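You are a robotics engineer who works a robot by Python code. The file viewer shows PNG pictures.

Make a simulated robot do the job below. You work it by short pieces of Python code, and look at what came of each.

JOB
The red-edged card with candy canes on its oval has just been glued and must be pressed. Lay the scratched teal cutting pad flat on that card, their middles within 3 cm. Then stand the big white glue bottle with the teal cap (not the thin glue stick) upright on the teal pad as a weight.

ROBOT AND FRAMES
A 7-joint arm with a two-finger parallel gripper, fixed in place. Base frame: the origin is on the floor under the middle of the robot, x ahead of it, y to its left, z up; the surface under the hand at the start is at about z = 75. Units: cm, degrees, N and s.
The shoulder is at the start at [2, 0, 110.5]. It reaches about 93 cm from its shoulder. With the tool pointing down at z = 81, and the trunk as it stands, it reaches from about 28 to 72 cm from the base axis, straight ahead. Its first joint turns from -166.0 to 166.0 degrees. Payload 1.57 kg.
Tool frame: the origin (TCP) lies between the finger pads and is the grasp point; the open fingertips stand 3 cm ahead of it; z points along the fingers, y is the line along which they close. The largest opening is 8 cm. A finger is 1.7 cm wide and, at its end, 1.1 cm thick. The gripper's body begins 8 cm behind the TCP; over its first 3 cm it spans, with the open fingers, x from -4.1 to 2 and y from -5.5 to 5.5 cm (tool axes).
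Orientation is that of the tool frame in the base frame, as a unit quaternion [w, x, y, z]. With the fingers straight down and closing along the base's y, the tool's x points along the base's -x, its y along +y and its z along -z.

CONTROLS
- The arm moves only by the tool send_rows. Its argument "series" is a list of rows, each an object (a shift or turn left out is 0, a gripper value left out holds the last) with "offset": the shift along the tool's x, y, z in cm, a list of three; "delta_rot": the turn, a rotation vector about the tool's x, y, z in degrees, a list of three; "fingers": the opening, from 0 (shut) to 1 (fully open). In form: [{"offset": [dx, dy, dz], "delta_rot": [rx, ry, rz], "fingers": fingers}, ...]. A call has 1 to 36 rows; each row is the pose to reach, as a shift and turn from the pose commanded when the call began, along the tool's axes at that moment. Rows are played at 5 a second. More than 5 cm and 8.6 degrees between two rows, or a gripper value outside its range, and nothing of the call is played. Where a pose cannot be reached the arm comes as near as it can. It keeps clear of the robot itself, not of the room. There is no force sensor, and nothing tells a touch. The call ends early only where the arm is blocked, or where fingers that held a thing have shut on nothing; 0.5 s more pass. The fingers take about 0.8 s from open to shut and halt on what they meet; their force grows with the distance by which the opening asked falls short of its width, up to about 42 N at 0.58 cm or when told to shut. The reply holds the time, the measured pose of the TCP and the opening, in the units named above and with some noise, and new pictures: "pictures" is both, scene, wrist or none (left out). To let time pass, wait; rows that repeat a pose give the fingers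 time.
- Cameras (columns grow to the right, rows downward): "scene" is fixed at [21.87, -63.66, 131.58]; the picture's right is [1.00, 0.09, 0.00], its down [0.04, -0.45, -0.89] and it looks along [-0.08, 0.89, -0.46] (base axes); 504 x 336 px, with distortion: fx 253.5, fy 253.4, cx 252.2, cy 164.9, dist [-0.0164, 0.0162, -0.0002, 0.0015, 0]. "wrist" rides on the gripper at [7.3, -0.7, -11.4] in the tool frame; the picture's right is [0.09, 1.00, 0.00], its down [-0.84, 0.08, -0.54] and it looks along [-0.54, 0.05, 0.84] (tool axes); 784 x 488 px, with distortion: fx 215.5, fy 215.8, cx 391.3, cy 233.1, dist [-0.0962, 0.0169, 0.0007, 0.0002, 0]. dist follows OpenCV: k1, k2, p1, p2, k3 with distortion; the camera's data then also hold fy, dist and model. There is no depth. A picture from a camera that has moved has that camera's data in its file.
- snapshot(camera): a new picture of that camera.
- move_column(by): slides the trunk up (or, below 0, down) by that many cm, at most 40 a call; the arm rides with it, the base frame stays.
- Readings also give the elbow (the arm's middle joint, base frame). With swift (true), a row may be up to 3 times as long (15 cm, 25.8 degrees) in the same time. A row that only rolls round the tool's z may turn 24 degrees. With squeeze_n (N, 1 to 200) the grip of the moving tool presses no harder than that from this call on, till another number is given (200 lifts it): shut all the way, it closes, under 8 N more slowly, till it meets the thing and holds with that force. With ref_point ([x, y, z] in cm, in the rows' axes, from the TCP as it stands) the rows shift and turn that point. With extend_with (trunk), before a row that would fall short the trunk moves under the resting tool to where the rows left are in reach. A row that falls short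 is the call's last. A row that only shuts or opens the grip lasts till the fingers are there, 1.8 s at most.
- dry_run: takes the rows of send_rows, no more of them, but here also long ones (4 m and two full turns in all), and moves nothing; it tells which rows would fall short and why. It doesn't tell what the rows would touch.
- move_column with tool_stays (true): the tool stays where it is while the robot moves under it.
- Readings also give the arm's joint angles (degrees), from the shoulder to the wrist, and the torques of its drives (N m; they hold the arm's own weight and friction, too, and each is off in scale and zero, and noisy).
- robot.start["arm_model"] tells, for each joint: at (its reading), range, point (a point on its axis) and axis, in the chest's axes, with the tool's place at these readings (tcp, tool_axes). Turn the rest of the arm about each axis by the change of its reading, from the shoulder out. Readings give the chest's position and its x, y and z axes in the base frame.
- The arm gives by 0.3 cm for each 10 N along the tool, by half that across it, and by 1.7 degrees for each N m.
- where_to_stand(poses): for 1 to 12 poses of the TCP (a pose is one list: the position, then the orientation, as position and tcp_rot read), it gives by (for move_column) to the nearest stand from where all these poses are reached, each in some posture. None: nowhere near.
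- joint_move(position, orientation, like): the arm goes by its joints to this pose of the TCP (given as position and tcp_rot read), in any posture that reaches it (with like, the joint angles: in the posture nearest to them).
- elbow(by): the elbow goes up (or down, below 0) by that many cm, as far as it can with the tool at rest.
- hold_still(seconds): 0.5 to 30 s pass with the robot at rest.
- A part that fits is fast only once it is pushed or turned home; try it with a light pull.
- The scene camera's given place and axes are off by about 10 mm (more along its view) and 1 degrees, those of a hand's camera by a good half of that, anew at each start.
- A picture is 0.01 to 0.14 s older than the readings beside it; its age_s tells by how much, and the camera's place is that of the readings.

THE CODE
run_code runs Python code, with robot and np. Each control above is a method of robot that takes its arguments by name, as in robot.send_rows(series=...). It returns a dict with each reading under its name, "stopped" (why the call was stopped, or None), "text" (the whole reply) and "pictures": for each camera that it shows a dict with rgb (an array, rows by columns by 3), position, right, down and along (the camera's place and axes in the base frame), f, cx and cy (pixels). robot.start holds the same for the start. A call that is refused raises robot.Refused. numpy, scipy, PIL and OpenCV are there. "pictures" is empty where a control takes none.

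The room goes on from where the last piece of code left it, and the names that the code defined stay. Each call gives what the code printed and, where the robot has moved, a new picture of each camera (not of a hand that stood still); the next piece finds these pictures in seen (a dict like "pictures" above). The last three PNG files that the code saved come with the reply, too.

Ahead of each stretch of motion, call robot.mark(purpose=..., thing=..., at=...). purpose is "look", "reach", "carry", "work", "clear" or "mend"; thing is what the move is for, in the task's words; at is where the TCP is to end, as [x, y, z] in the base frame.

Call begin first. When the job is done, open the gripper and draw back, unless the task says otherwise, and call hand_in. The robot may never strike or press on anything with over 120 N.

Request:
begin()

```text
The code runs in /workdir/runs/start0.
clock: 0.0
position: [47.87, 5.18, 98.53]
tcp_rot: [0.0, 0.0, 1.0, 0.001]
gripper_width: 7.98
joint angles: [-14.1, 26.1, -9.5, 106.6, 5.6, 47.7, 1.8]
joint torques: [-0.09, -11.67, -0.87, -4.97, -0.01, 0.13, -0.03]
elbow: [20.38, 4.12, 141.52]
trunk travel left (down, up): [-28.5, 19.5]
chest position: [-0.03, 0.05, 110.55]
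chest axes: [[1.0, -0.0002, 0.0], [0.0002, 1.0, 0.0], [0.0, 0.0, 1.0]]
at 0 s; pictures: scene, wrist
```

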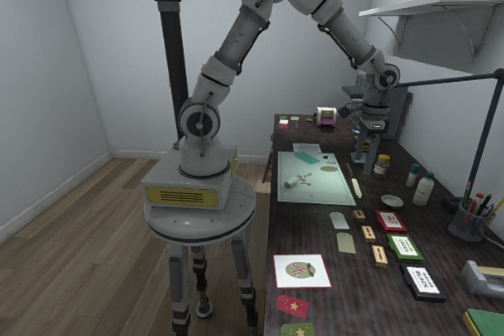

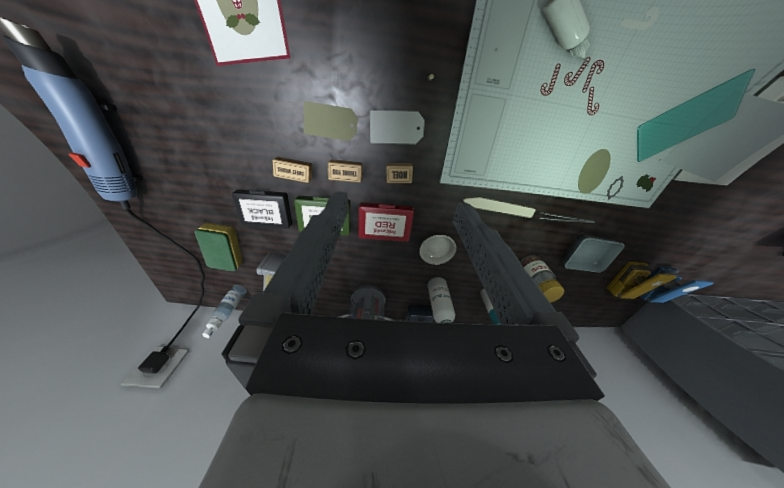

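```python
import cv2, json
from PIL import Image
print(robot.start.keys())
print(robot.start['text'])
for k,p in robot.start['pictures'].items():
    print(k,{a:b for a,b in p.items() if a!='rgb'})
print(robot.start['arm_model'])
S0=robot.start['pictures']['scene'];W0=robot.start['pictures']['wrist']
def crop(p,box,s,name):
    im=Image.fromarray(p['rgb'] if isinstance(p,dict) else p).crop(box)
    im=im.resize((int(im.width*s),int(im.height*s)),Image.BICUBIC); im.save(name)
crop(S0,(252,90,504,336),5,'s.png')
crop(W0,(392,0,784,340),3.5,'w.png')
```

```text
dict_keys(['stopped', 'text', 'clock', 'position', 'tcp_rot', 'gripper_width', 'joint angles', 'joint torques', 'elbow', 'trunk travel left (down, up)', 'chest position', 'chest axes', 'pictures', 'arm_model'])
clock: 0.0
position: [47.87, 5.18, 98.53]
tcp_rot: [0.0, 0.0, 1.0, 0.001]
gripper_width: 7.98
joint angles: [-14.1, 26.1, -9.5, 106.6, 5.6, 47.7, 1.8]
joint torques: [-0.09, -11.67, -0.87, -4.97, -0.01, 0.13, -0.03]
elbow: [20.38, 4.12, 141.52]
trunk travel left (down, up): [-28.5, 19.5]
chest position: [-0.03, 0.05, 110.55]
chest axes: [[1.0, -0.0002, 0.0], [0.0002, 1.0, 0.0], [0.0, 0.0, 1.0]]
scene {'position': array([ 21.87, -63.66, 131.58]), 'right': array([0.9957, 0.0926, 0.    ]), 'down': array([ 0.0422, -0.453 , -0.8905]), 'along': array([-0.0825,  0.8867, -0.455 ]), 'f': 253.5, 'cx': 252.2, 'cy': 164.9, 'fy': 253.4, 'dist': array([-0.0164,  0.0162, -0.0002,  0.0015,  0.    ]), 'model': 'radial', 'age_s': 0.086}
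wrist {'position': array([ 40.52,   4.55, 109.99]), 'right': array([-9.040e-02,  9.959e-01,  1.000e-04]), 'down': array([0.837 , 0.0759, 0.542 ]), 'along': array([ 0.5397,  0.0491, -0.8404]), 'f': 215.5, 'cx': 391.3, 'cy': 233.1, 'fy': 215.8, 'dist': array([-0.0962,  0.0169,  0.0007,  0.0002,  0.    ]), 'model': 'radial', 'age_s': 0.07}
{'at': [-14.15, 26.12, -9.5, 106.61, 5.63, 47.72, 1.83], 'range': [[-164.0, 164.0], [-84.0, 118.0], [-147.0, 147.0], [2.0, 147.0], [-164.0, 164.0], [-115.0, 115.0], [-172.0, 172.0]], 'point': [[2.0, 0.0, -14.0], [2.0, 0.0, 0.0], [6.61, 1.16, 9.7], [20.44, 4.07, 30.84], [30.77, 4.73, 26.04], [47.86, 5.27, 10.48], [47.86, 5.27, 3.48]], 'axis': [[0.0, 0.0, -1.0], [-0.2444, 0.9697, 0.0], [0.4269, 0.1076, 0.8979], [-0.0974, 0.9926, -0.0726], [0.7395, 0.0234, -0.6727], [-0.0316, 0.9995, -0.0001], [0.0001, -0.0001, -1.0]], 'slides': [False, False, False, False, False, False, False], 'tcp': [47.87, 5.27, -12.02], 'tool_axes': [[-1.0, 0.0002, -0.0001], [0.0002, 1.0, -0.0001], [0.0001, -0.0001, -1.0]]}
at 0 s; pictures: s.png, w.png
```

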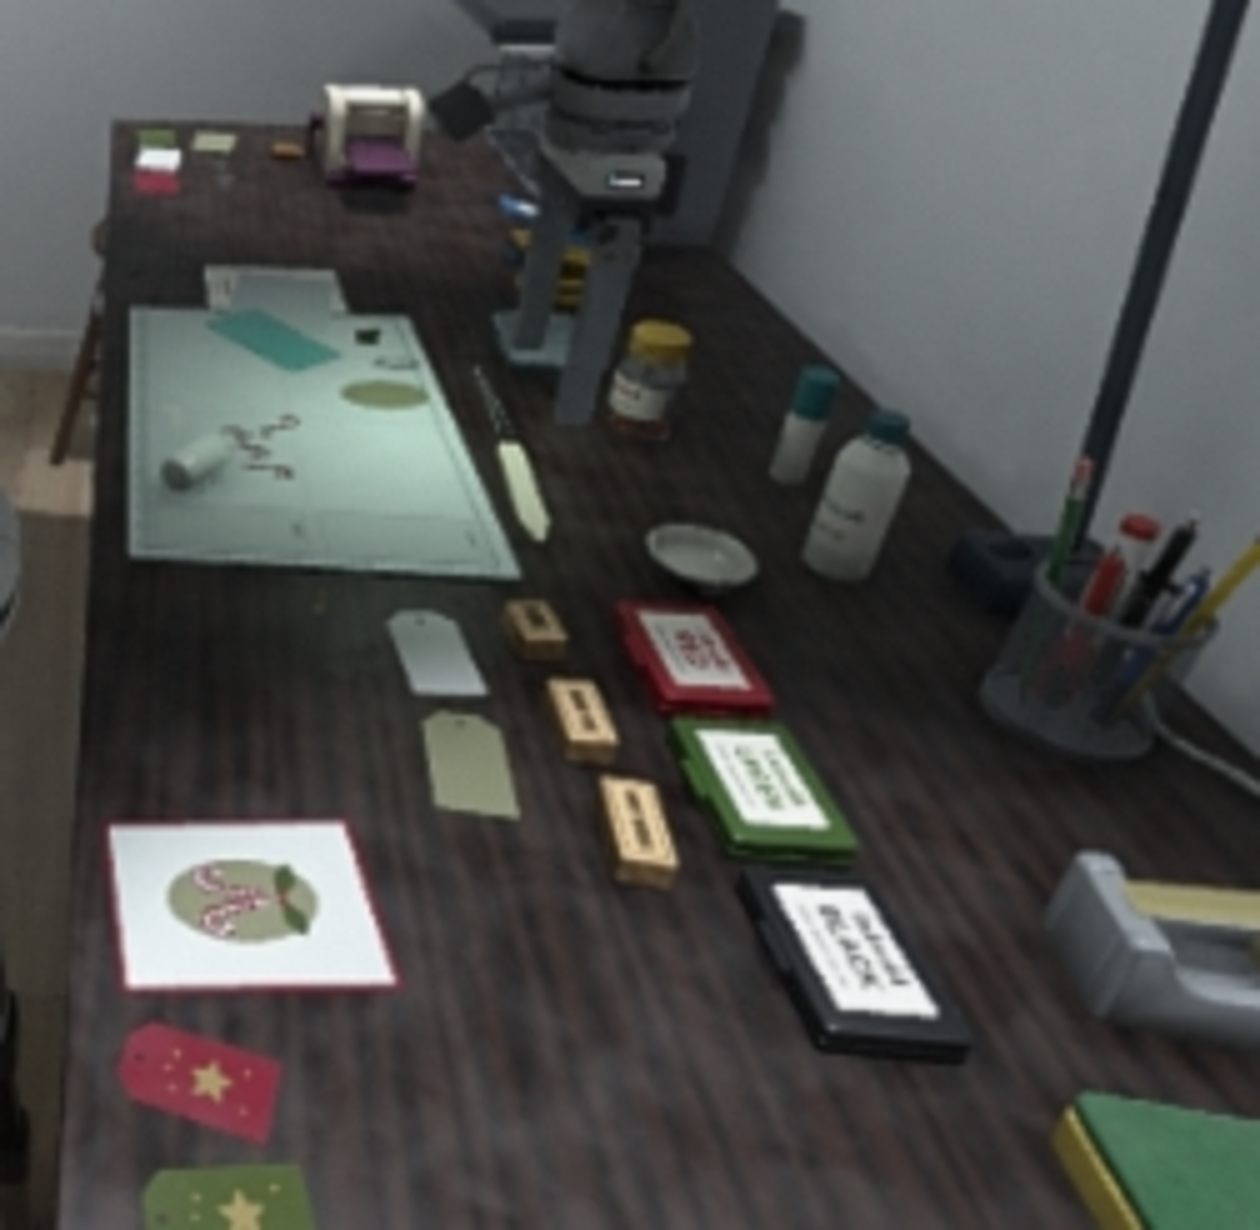

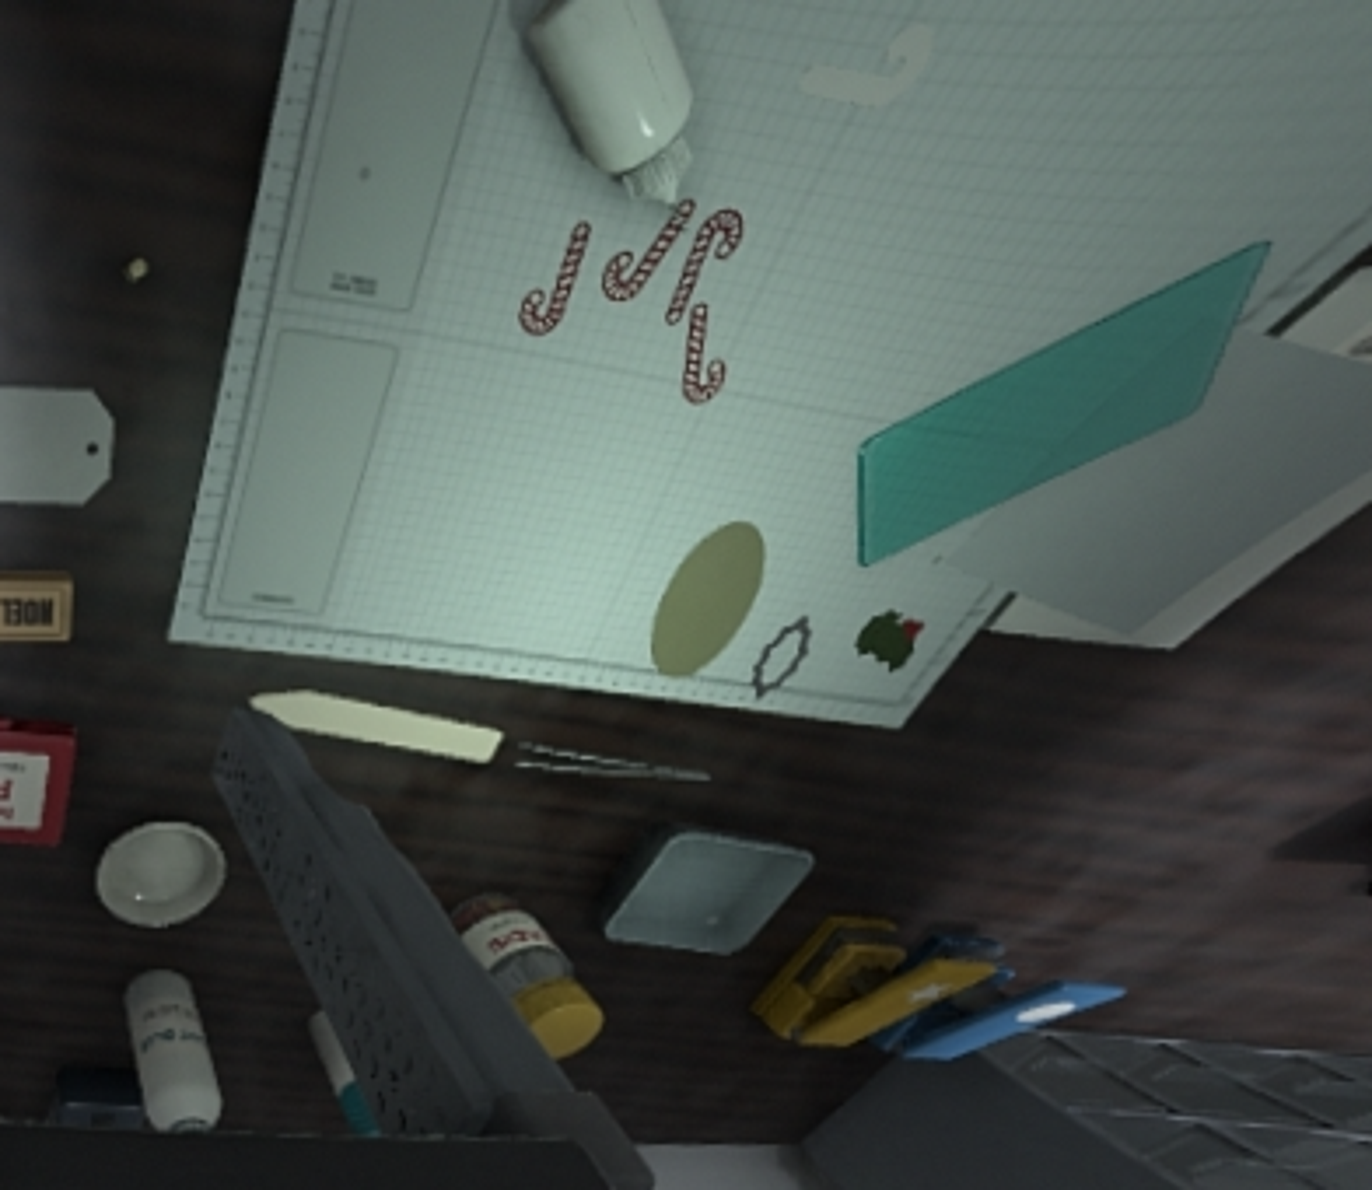

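```python
from scipy.spatial.transform import Rotation as Rot, Slerp
np.set_printoptions(precision=2,suppress=True)
def K(p): return np.array([[p['f'],0,p['cx']],[0,p['fy'],p['cy']],[0,0,1.]])
def RM(p): return np.stack([p['right'],p['down'],p['along']],1)
def ray(p,uv):
    n=cv2.undistortPointsIter(np.array([[uv]],float),K(p),np.array(p['dist']),None,None,(3,100,1e-9))[0,0]
    d=RM(p)@np.array([n[0],n[1],1]); return d/np.linalg.norm(d)
def onz(p,uv,z):
    d=ray(p,uv); o=np.array(p['position']); return o+d*(z-o[2])/d[2]
def proj(p,X):
    X=np.atleast_2d(np.array(X,float)); c=(X-p['position'])@RM(p)
    return cv2.projectPoints(c,np.zeros(3),np.zeros(3),K(p),np.array(p['dist']))[0][:,0]
def tri(obs):
    A=np.zeros((3,3));b=np.zeros(3)
    for p,uv in obs:
        d=ray(p,uv);M=np.eye(3)-np.outer(d,d);A+=M;b+=M@p['position']
    X=np.linalg.solve(A,b)
    return X,[ (proj(p,X)[0]-uv).round(1) for p,uv in obs]
def avg(cam,n=8):
    ps=[robot.snapshot(camera=cam)['pictures'][cam] for i in range(n)]
    p=dict(ps[0]); p['rgb']=np.mean([q['rgb'] for q in ps],0).round().astype(np.uint8)
    p['position']=np.mean([q['position'] for q in ps],0)
    return p
def zoom(p,box,s,name,step=10,gain=1.0,pts=None):
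    x0,y0,x1,y1=box
    im=np.clip(p['rgb'][y0:y1,x0:x1].astype(float)*gain,0,255).astype(np.uint8)
    im=cv2.resize(im,None,fx=s,fy=s,interpolation=cv2.INTER_CUBIC)
    for x in range(-(-x0//step)*step,x1,step):
        X=int((x-x0+.5)*s); cv2.line(im,(X,0),(X,8),(255,255,0),1); cv2.putText(im,str(x),(X-12,20),0,0.4,(255,255,0),1)
    for y in range(-(-y0//step)*step,y1,step):
        Y=int((y-y0+.5)*s); cv2.line(im,(0,Y),(8,Y),(255,255,0),1); cv2.putText(im,str(y),(10,Y+4),0,0.4,(255,255,0),1)
    if pts is not None:
        for u,v in pts: cv2.circle(im,(int((u-x0+.5)*s),int((v-y0+.5)*s)),3,(255,0,255),1)
    Image.fromarray(im).save(name)
S0=avg('scene');W0=avg('wrist')
zoom(S0,(272,138,352,178),16,'s.png')
zoom(W0,(625,55,784,215),8,'w.png')
zoom(W0,(185,0,305,80),10,'w2.png')
```

```text
at 0 s; pictures: s.png, w.png, w2.png
```

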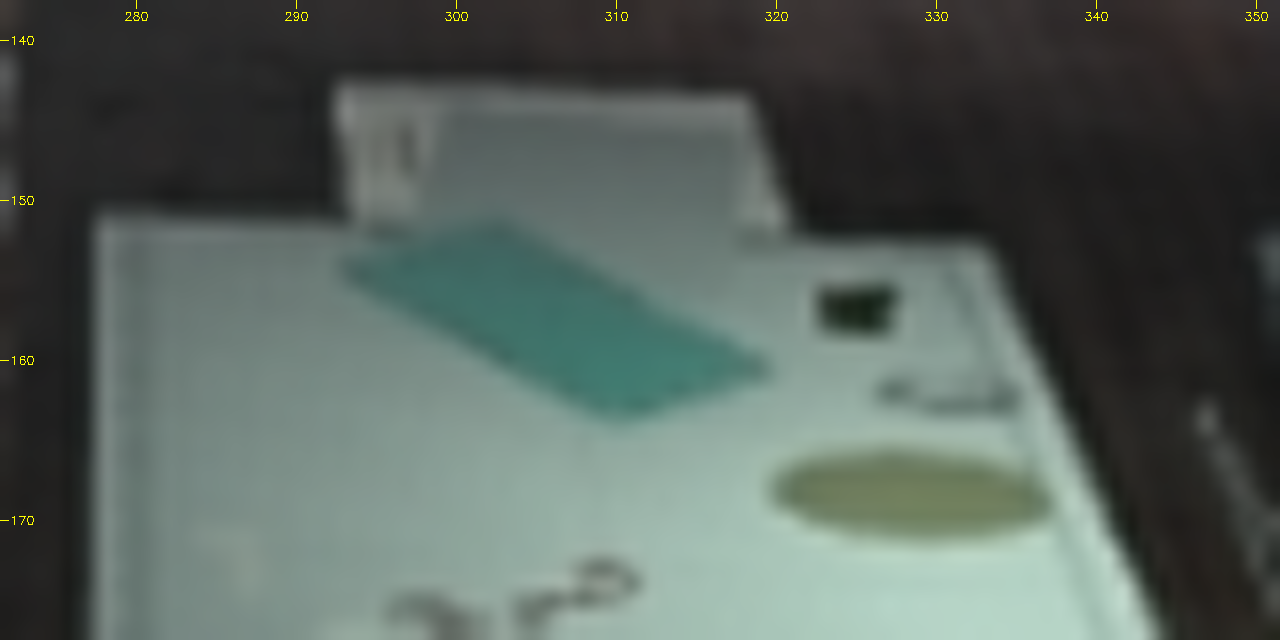

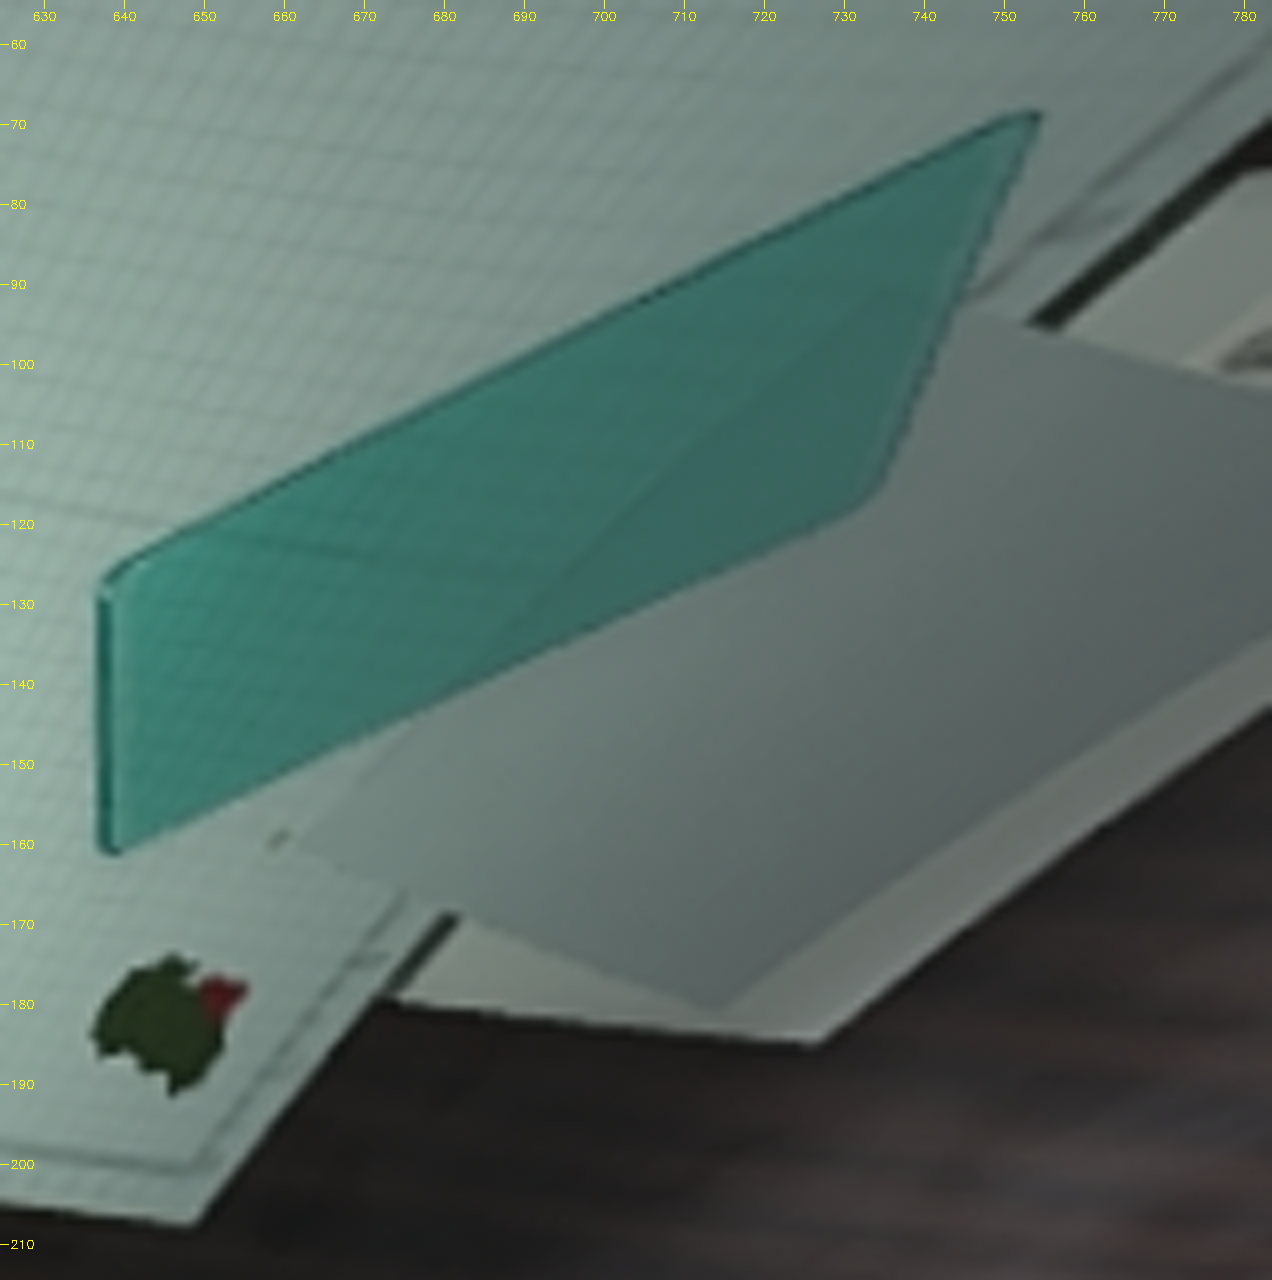

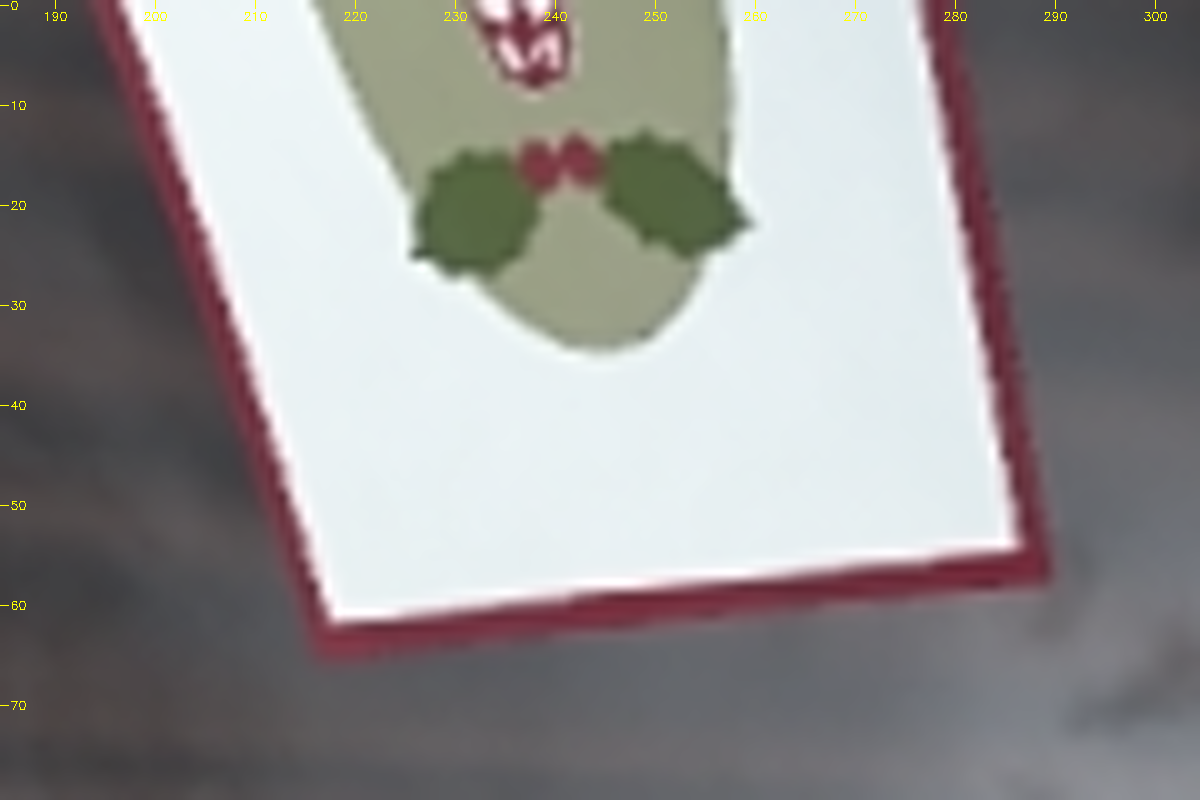

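```python
pw=[(638.5,125.5),(638.5,161.8),(734,117),(755.5,67)]
ps=[(310,164.3),(320.3,160.5),(302.5,150.7),(292,154)]
for z in (75,75.5,76):
    P=np.array([onz(W0,u,z) for u in pw]);print(z,P,[round(np.linalg.norm(P[i]-P[(i+1)%4]),2) for i in range(4)])
P=np.array([onz(S0,u,75.6) for u in ps]);print(P,[round(np.linalg.norm(P[i]-P[(i+1)%4]),2) for i in range(4)])
for a,b in zip(pw,ps): print(tri([(W0,a),(S0,b)]))
zoom(S0,(262,245,342,295),14,'s.png')
zoom(S0,(370,145,470,245),12,'s2.png',gain=1.5)
zoom(W0,(340,225,580,335),6,'w.png',gain=1.6)
```

```text
75 [[38.75 44.48 75.  ]
 [44.09 48.7  75.  ]
 [36.3  58.49 75.  ]
 [31.12 54.3  75.  ]] [np.float64(6.8), np.float64(12.52), np.float64(6.66), np.float64(12.43)]
75.5 [[38.78 43.91 75.5 ]
 [44.04 48.07 75.5 ]
 [36.36 57.72 75.5 ]
 [31.26 53.59 75.5 ]] [np.float64(6.7), np.float64(12.34), np.float64(6.57), np.float64(12.26)]
76 [[38.8  43.34 76.  ]
 [43.99 47.44 76.  ]
 [36.42 56.95 76.  ]
 [31.39 52.88 76.  ]] [np.float64(6.61), np.float64(12.16), np.float64(6.47), np.float64(12.08)]
[[39.72 48.68 75.6 ]
 [45.33 53.44 75.6 ]
 [37.44 64.92 75.6 ]
 [31.54 60.03 75.6 ]] [np.float64(7.36), np.float64(13.93), np.float64(7.66), np.float64(13.99)]
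(array([38.61, 39.08, 80.09]), [array([ 4.4, -2.8]), array([0.9, 0.6])])
(array([43.13, 40.81, 81.46]), [array([ 2.9, -1.8]), array([0.7, 0.4])])
(array([36.33, 50.05, 81.31]), [array([19.9, -7.2]), array([1.3, 1.5])])
(array([31.43, 49.33, 79.52]), [array([ 30.8, -13.6]), array([1.4, 1.8])])
at 0 s; pictures: s.png, s2.png, w.png
```

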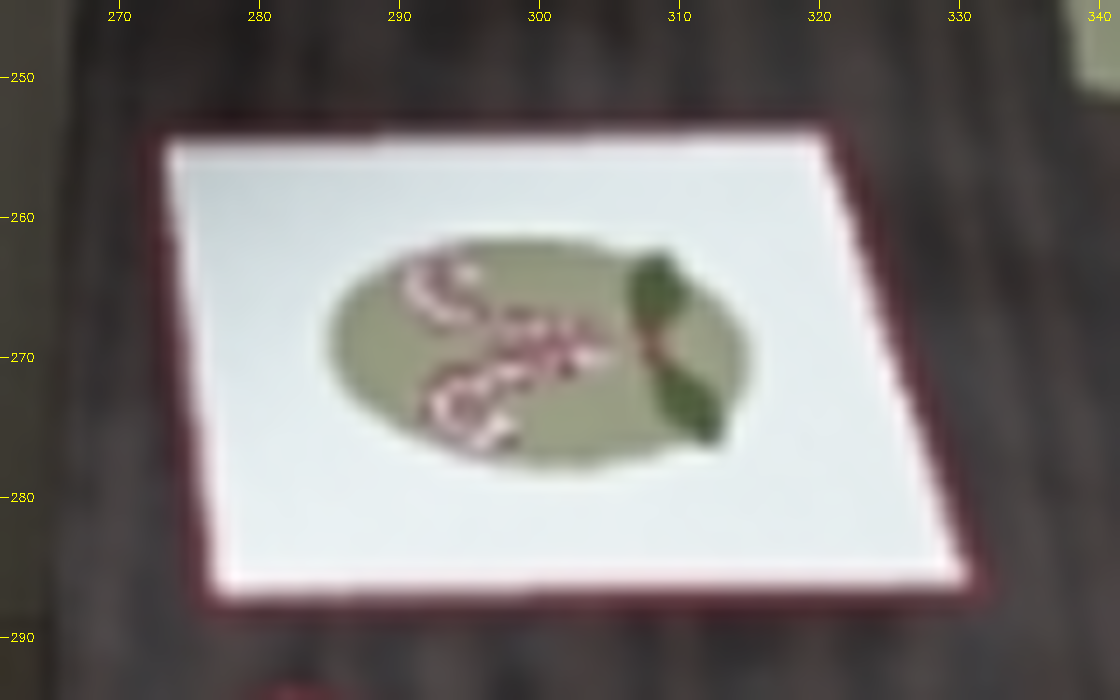

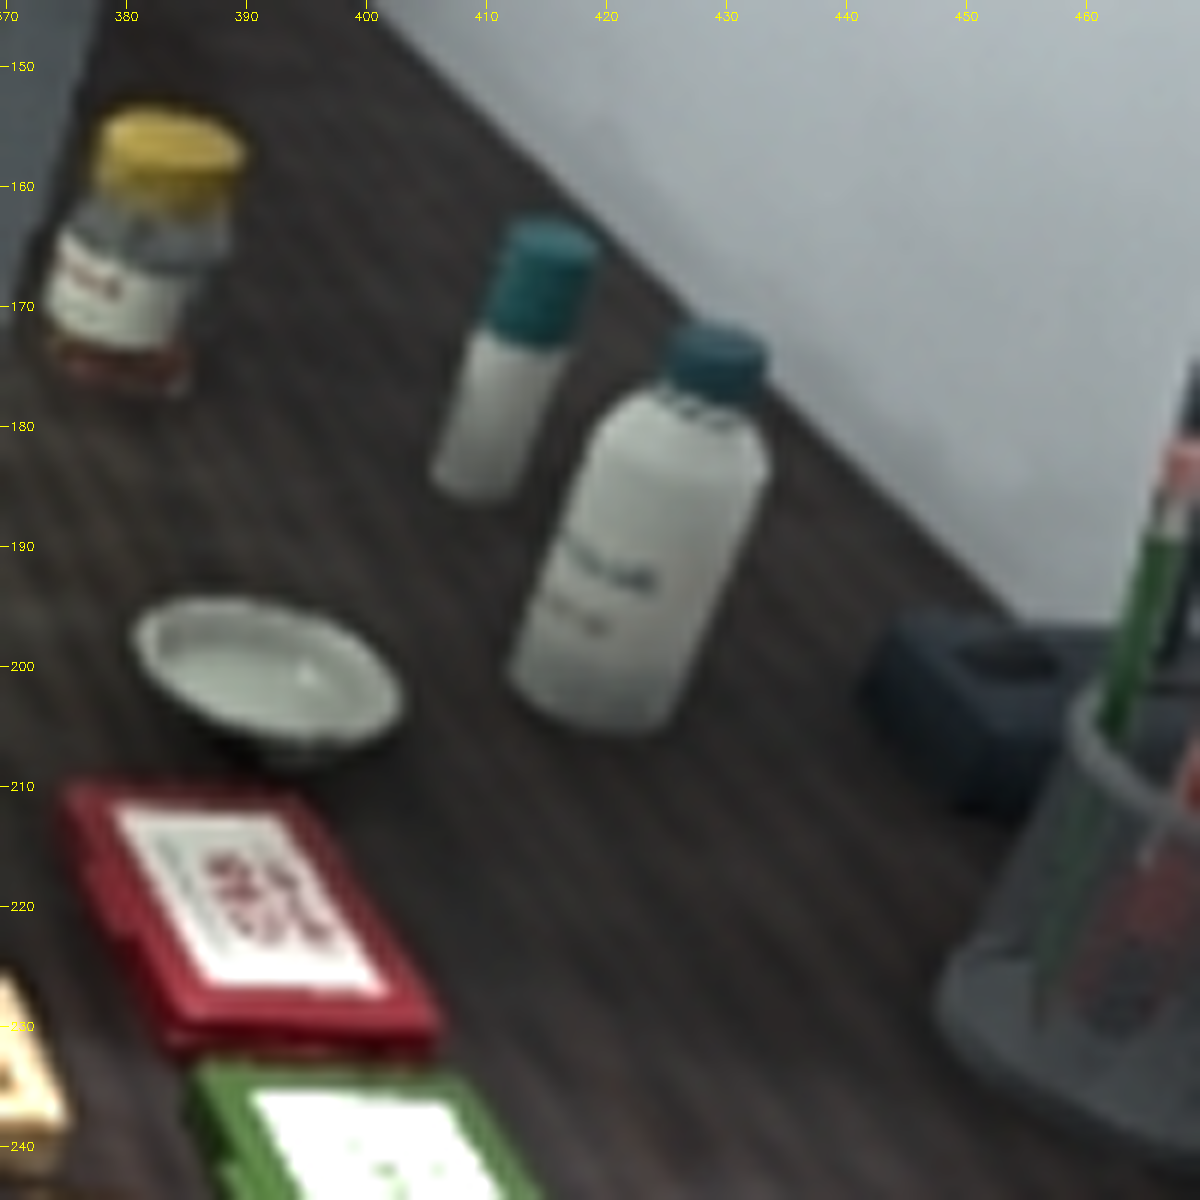

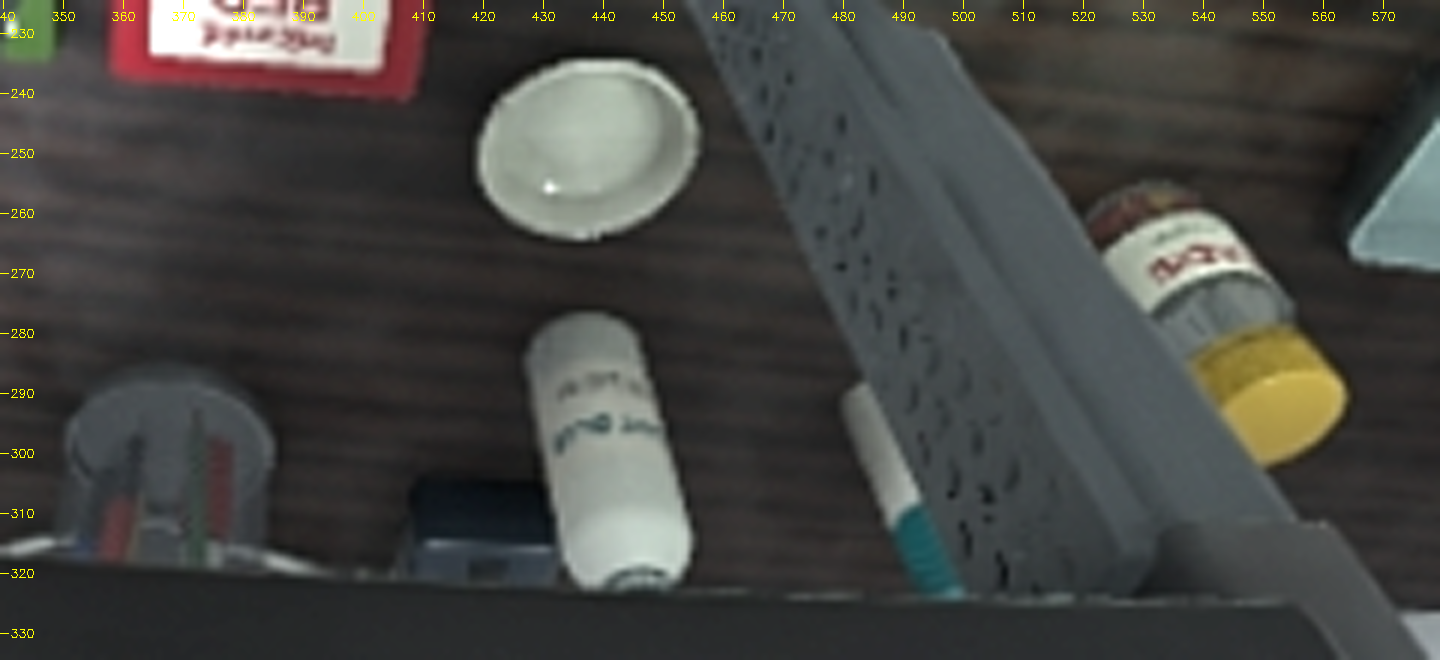

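```python
cs=[(273,254.3),(320.3,253.8),(331.3,286.3),(276.7,287.4)]
print('card scene',np.array([onz(S0,u,75.1) for u in cs]))
print('card wrist',np.array([onz(W0,u,75.1) for u in [(286.6,54.3),(217.5,62)]]))
print(tri([(S0,cs[1]),(W0,(286.6,54.3))]),tri([(S0,cs[2]),(W0,(217.5,62))]))
print('bottle',onz(S0,(418.7,201.3),75),onz(W0,(437,284),75),onz(W0,(437,276.3),75), onz(W0,(427,285),75),onz(W0,(446.7,283),75))
print('stick',onz(S0,(409,184),75),onz(W0,(485,292),75))
print('mat corners')
for a,b in [((440.3,182.3),(355.7,205.3)),((649,207.8),(333.3,152.8))]:
    print(onz(W0,a,75.4),onz(S0,b,75.4),tri([(W0,a),(S0,b)]))
zoom(S0,(330,0,504,260),5,'s.png',step=20,gain=1.4)
```

```text
card scene [[ 22.9   -9.79  75.1 ]
 [ 36.58  -8.33  75.1 ]
 [ 37.79 -19.01  75.1 ]
 [ 24.04 -20.61  75.1 ]]
card wrist [[ 36.    -9.85  75.1 ]
 [ 37.16 -19.8   75.1 ]]
(array([36.22, -9.41, 76.22]), [array([-0.3, -0.1]), array([-0.1,  0.6])]) (array([ 37.42, -19.45,  75.7 ]), [array([-0.9, -0.2]), array([-0. ,  1.7])])
bottle [77.97 21.93 75.  ] [75.91 18.34 75.  ] [73.51 17.82 75.  ] [76.42 16.09 75.  ] [75.42 20.52 75.  ]
stick [80.07 34.89 75.  ] [77.78 30.68 75.  ]
mat corners
[51.93 13.82 75.4 ] [53.01 16.51 75.4 ] (array([51.45, 13.18, 77.7 ]), [array([-0.5,  1.6]), array([-0.8,  0.1])])
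[52.04 57.28 75.4 ] [53.75 64.09 75.4 ] (array([48.93, 43.96, 84.2 ]), [array([ 1.4, -1. ]), array([0.4, 0.1])])
at 0 s; pictures: s.png
```

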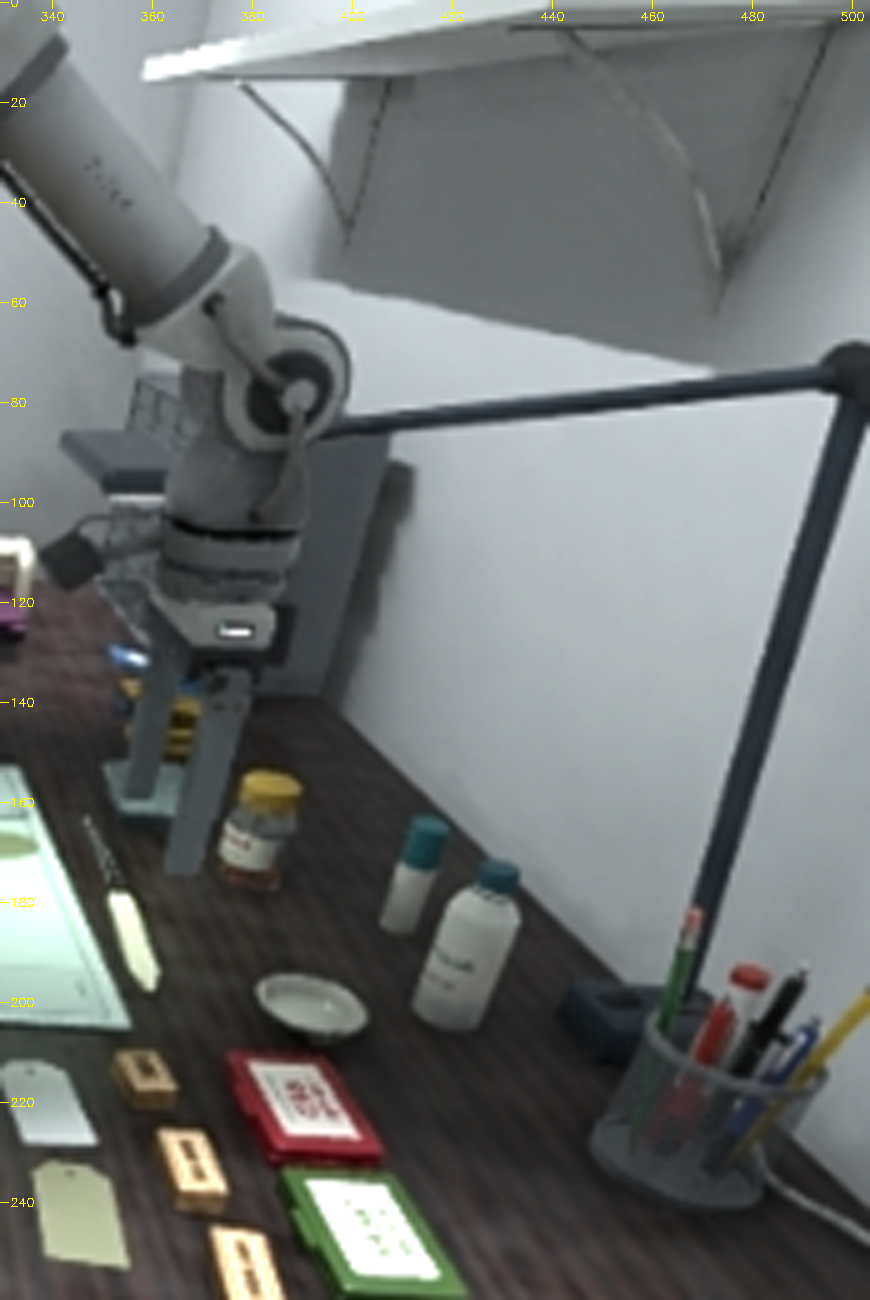

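```python
def ony(p,uv,y):
    d=ray(p,uv); o=np.array(p['position']); return o+d*(y-o[1])/d[1]
print('lamp base',onz(S0,(455,205),76),onz(W0,(419,305),75), onz(S0,(467,199),79))
for uv in [(501,73),(394,85),(342,87),(351,95),(351,99),(362,86),(362,99)]:
    print(uv,[ony(S0,uv,y).round(1).tolist() for y in (15,20,25,30,35,40,50,60)])
zoom(S0,(325,60,425,140),12,'s.png',gain=1.6)
zoom(W0,(500,150,784,488),4,'w.png',step=20,gain=2.2)
zoom(W0,(0,0,784,488),2,'w2.png',step=50,gain=1.3)
```

```text
lamp base [89.07 19.21 76.  ] [83.61 15.41 75.  ] [91.95 19.   79.  ]
(501, 73) [[82.1, 15.0, 122.4], [86.0, 20.0, 121.8], [89.8, 25.0, 121.2], [93.6, 30.0, 120.6], [97.4, 35.0, 120.0], [101.3, 40.0, 119.4], [108.9, 50.0, 118.3], [116.6, 60.0, 117.1]]
(394, 85) [[55.4, 15.0, 119.0], [57.6, 20.0, 118.1], [59.7, 25.0, 117.3], [61.9, 30.0, 116.5], [64.0, 35.0, 115.7], [66.1, 40.0, 114.9], [70.4, 50.0, 113.3], [74.7, 60.0, 111.7]]
(342, 87) [[41.0, 15.0, 118.1], [42.2, 20.0, 117.3], [43.4, 25.0, 116.4], [44.6, 30.0, 115.6], [45.9, 35.0, 114.7], [47.1, 40.0, 113.9], [49.5, 50.0, 112.2], [51.9, 60.0, 110.5]]
(351, 95) [[44.0, 15.0, 115.9], [45.4, 20.0, 114.9], [46.8, 25.0, 113.9], [48.2, 30.0, 112.9], [49.6, 35.0, 111.9], [51.0, 40.0, 110.9], [53.8, 50.0, 108.9], [56.6, 60.0, 106.9]]
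(351, 99) [[44.2, 15.0, 114.7], [45.6, 20.0, 113.6], [47.0, 25.0, 112.6], [48.4, 30.0, 111.5], [49.8, 35.0, 110.4], [51.2, 40.0, 109.4], [54.1, 50.0, 107.2], [56.9, 60.0, 105.1]]
(362, 86) [[46.6, 15.0, 118.5], [48.2, 20.0, 117.7], [49.8, 25.0, 116.9], [51.3, 30.0, 116.0], [52.9, 35.0, 115.2], [54.5, 40.0, 114.4], [57.6, 50.0, 112.7], [60.8, 60.0, 111.1]]
(362, 99) [[47.3, 15.0, 114.8], [48.9, 20.0, 113.7], [50.6, 25.0, 112.7], [52.2, 30.0, 111.6], [53.8, 35.0, 110.5], [55.4, 40.0, 109.4], [58.7, 50.0, 107.3], [61.9, 60.0, 105.2]]
at 0 s; pictures: s.png, w.png, w2.png
```

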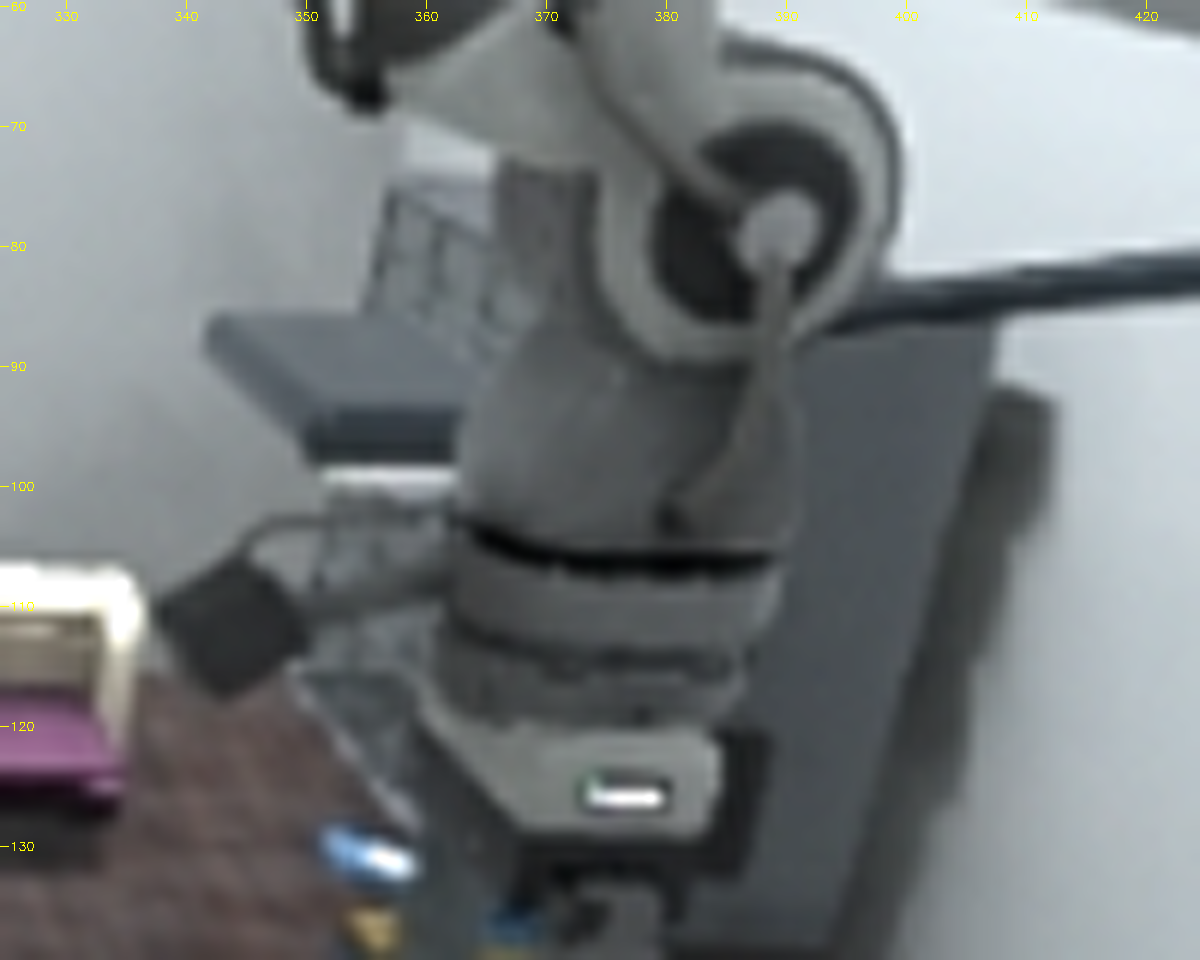

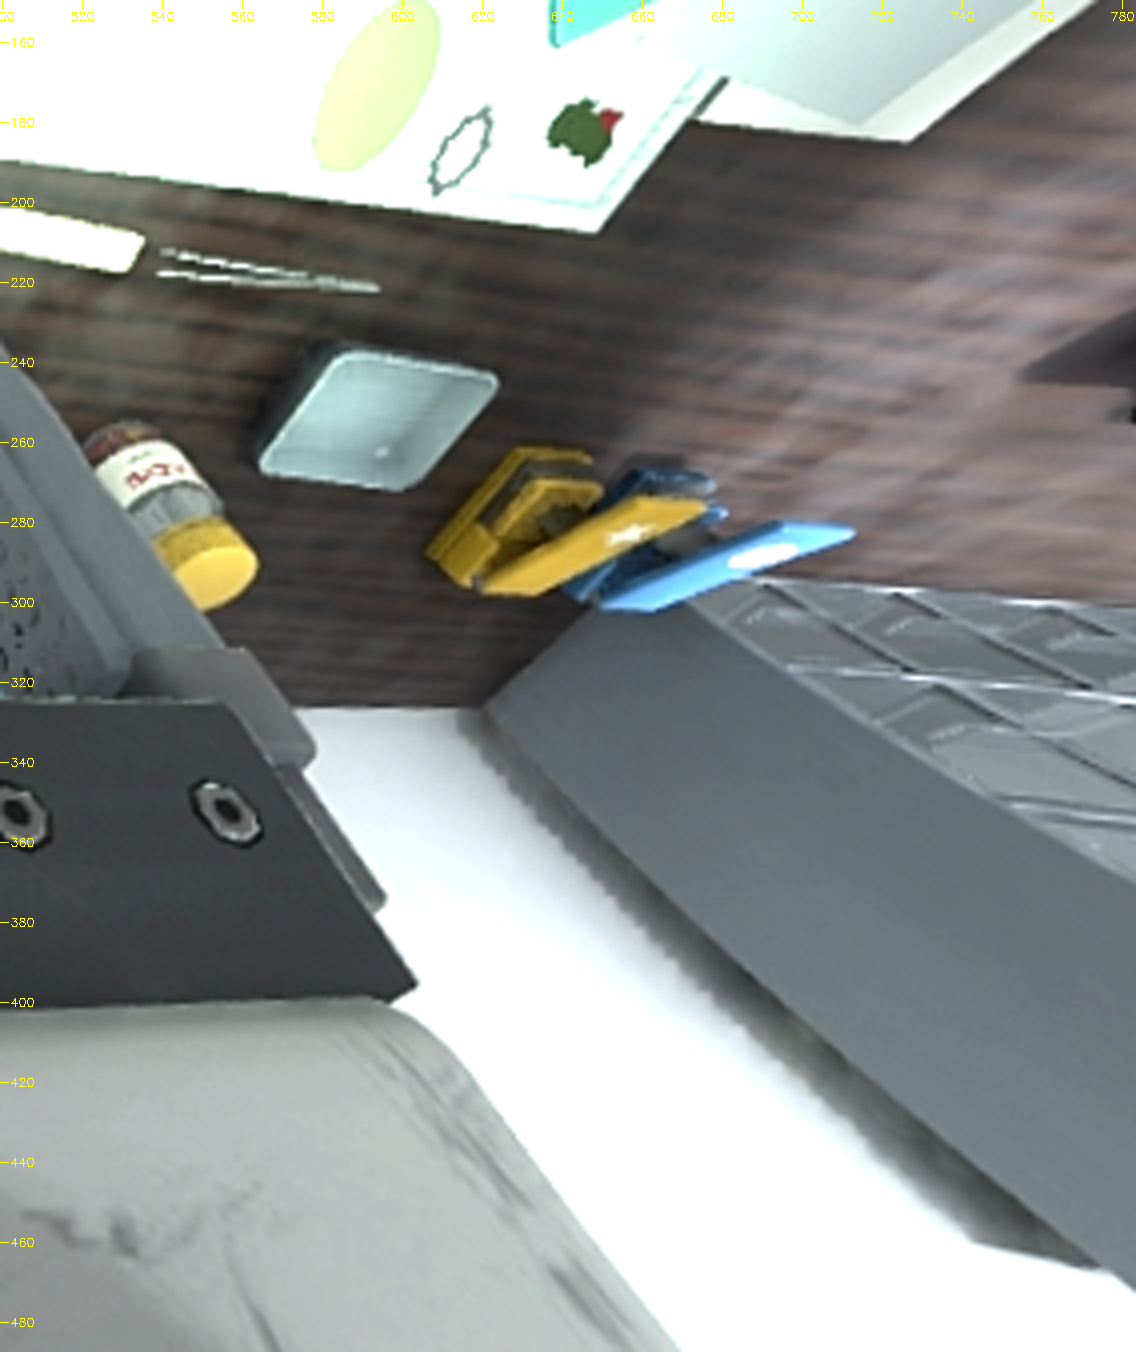

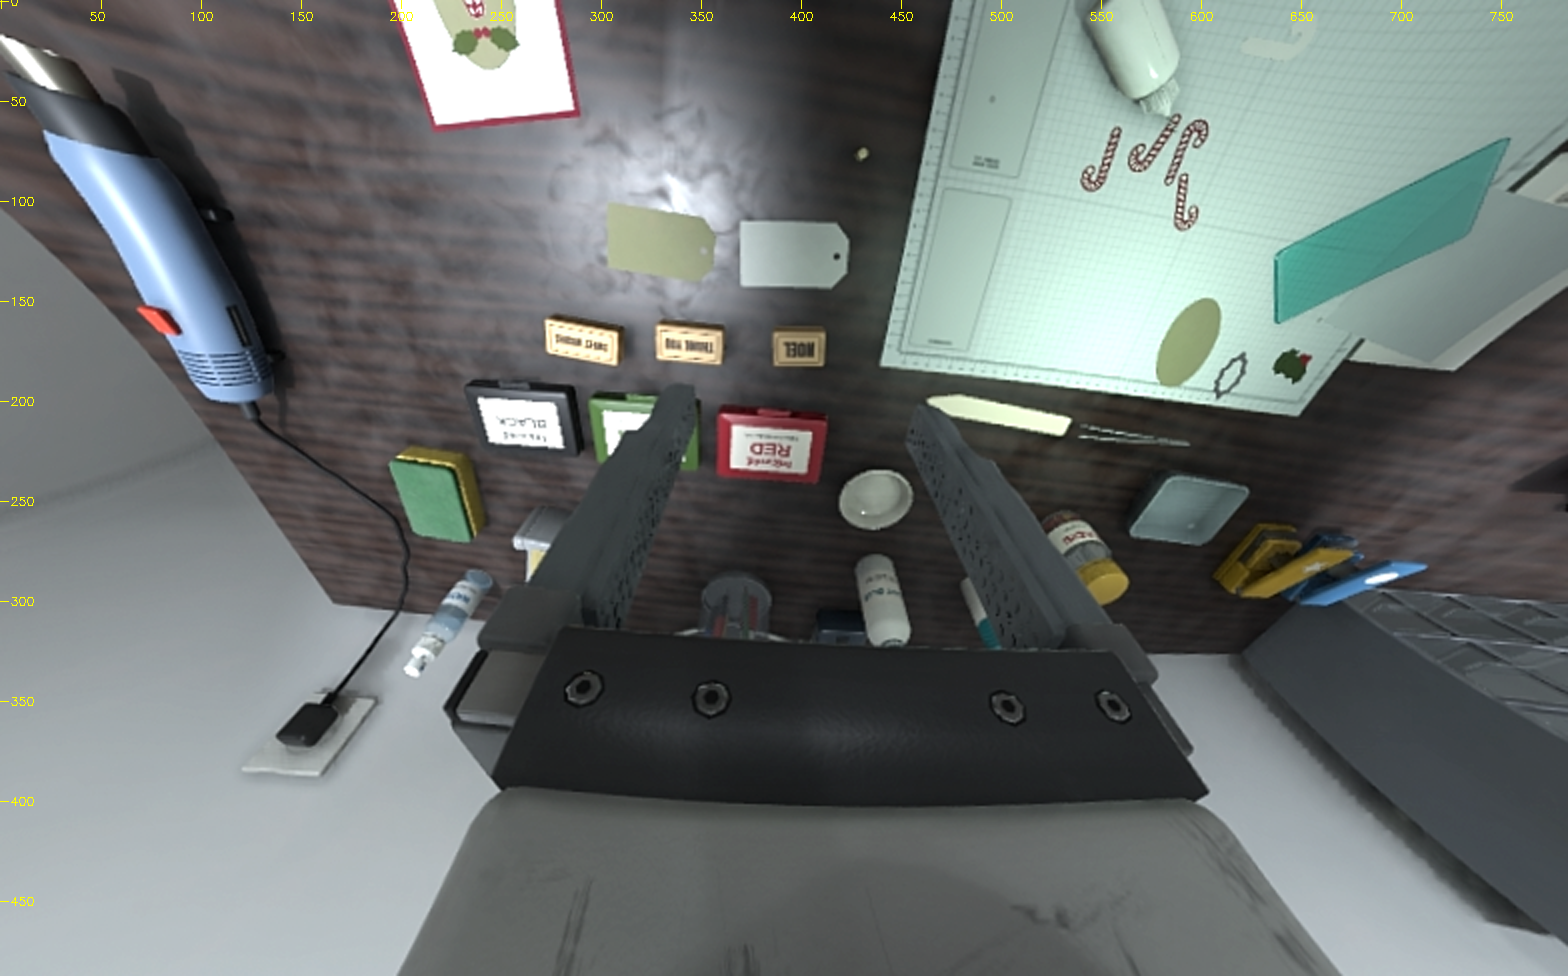

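```python
from scipy.interpolate import CubicSpline, PchipInterpolator
R0=Rot.from_matrix(np.diag([-1.,1,-1]))
def Rq(q): return Rot.from_quat([q[1],q[2],q[3],q[0]])
def qR(R): q=R.as_quat(); return [float(q[3]),float(q[0]),float(q[1]),float(q[2])]
def down(yaw,tilt=0): return Rot.from_euler('z',yaw,degrees=True)*Rot.from_euler('y',-tilt,degrees=True)*R0
rs=[robot.snapshot(camera='scene') for i in range(8)]
print(rs[0].keys()); print(np.array([r['position'] for r in rs]) if 'position' in rs[0] else None)
cmd={'p':np.array([47.87,5.22,98.53]),'R':R0,'g':1.0}
def plan(wps,v=3.6,w=7.0,nmin=3):
    # wps: list of (pos,Rot,grip); smooth path, eased
    P=np.array([cmd['p']]+[np.array(a[0],float) for a in wps]); Rs=Rot.concatenate([cmd['R']]+[a[1] for a in wps]); G=[cmd['g']]+[a[2] for a in wps]
    d=[max(np.linalg.norm(P[i+1]-P[i])/v,np.degrees((Rs[i].inv()*Rs[i+1]).magnitude())/w,1e-3) for i in range(len(P)-1)]
    t=np.r_[0,np.cumsum(d)]; sp=PchipInterpolator(t,P); sl=Slerp(t,Rs)
    n=max(nmin,int(np.ceil(t[-1]+1.6)))
    wt=np.ones(n)
    if n>=5: wt[[0,-1]]=0.4; wt[[1,-2]]=0.8
    elif n>=3: wt[[0,-1]]=0.6
    s=np.minimum(np.cumsum(wt)/wt.sum()*t[-1],t[-1])
    return [(sp(x),sl(x),float(np.interp(x,t,G))) for x in s]
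def rows(path):
    Ri=cmd['R'].inv()
    return [{'offset':Ri.apply(p-cmd['p']).tolist(),'delta_rot':(Ri*R).as_rotvec(degrees=True).tolist(),'fingers':g} for p,R,g in path]
log=[]
def go(path,**kw):
    r=robot.send_rows(series=rows(path),**kw)
    cmd.update(p=np.array(path[-1][0]),R=path[-1][1],g=path[-1][2])
    print(r['text']); print('commanded',cmd['p'],'stopped',r['stopped']); log.append((dict(cmd),r)); return r
path=plan([((37,13,94),down(-12),1),((33,30,89),down(-32),1),((37.6,50.8,85),down(-51.7),1)])
for p,R,g in path: print(p,(R*R0.inv()).as_rotvec(degrees=True))
print(robot.dry_run(series=rows(path))['text'])
print(robot.where_to_stand(poses=[[37.6,50.8,78.4]+qR(down(-51.7)),[29.7,-15.5,78.2]+qR(down(6)),[29.7,-15.5,88]+qR(down(6))])['text'])
for tilt in (0,20,30,45,60,75):
    print(tilt,robot.where_to_stand(poses=[[76,18.3,83]+qR(down(14,tilt))])['text'],robot.where_to_stand(poses=[[29.7,-15.5,83.5]+qR(down(-28,tilt))])['text'],robot.where_to_stand(poses=[[29.7,-15.5,83.5]+qR(down(-70,tilt))])['text'])
```

```text
dict_keys(['stopped', 'text', 'taken', 'pictures'])
None
[46.46  5.78 98.05] [ 0.    0.   -1.19]
[43.76  7.07 97.12] [ 0.    0.   -3.57]
[40.75  8.94 95.98] [ 0.    0.   -6.55]
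[38.35 11.07 94.88] [ 0.    0.   -9.53]
[36.79 13.42 93.82] [  0.     0.   -12.66]
[35.62 16.22 92.78] [  0.     0.   -16.52]
[34.58 19.46 91.75] [  0.     0.   -20.38]
[33.75 22.95 90.76] [  0.     0.   -24.23]
[33.2  26.51 89.84] [  0.     0.   -28.09]
[33.   29.96 89.01] [  0.     0.   -31.95]
[33.11 33.28 88.25] [  0.     0.   -35.14]
[33.44 36.62 87.52] [  0.     0.   -38.33]
[34.01 39.97 86.83] [  0.     0.   -41.51]
[34.84 43.34 86.2 ] [  0.     0.   -44.69]
[35.93 46.72 85.62] [  0.     0.   -47.88]
[37.   49.44 85.19] [  0.     0.   -50.43]
[37.6 50.8 85. ] [  0.    0.  -51.7]
every row is in reach
by: 0.0
0 by: None by: 0.0 by: 0.0
20 by: None by: 10.0 by: 0.0
30 by: 0.0 by: None by: 10.0
45 by: -10.0 by: None by: 10.0
60 by: -10.0 by: None by: 10.0
75 by: -10.0 by: None by: 0.0
at 0 s; pictures: scene, wrist
```

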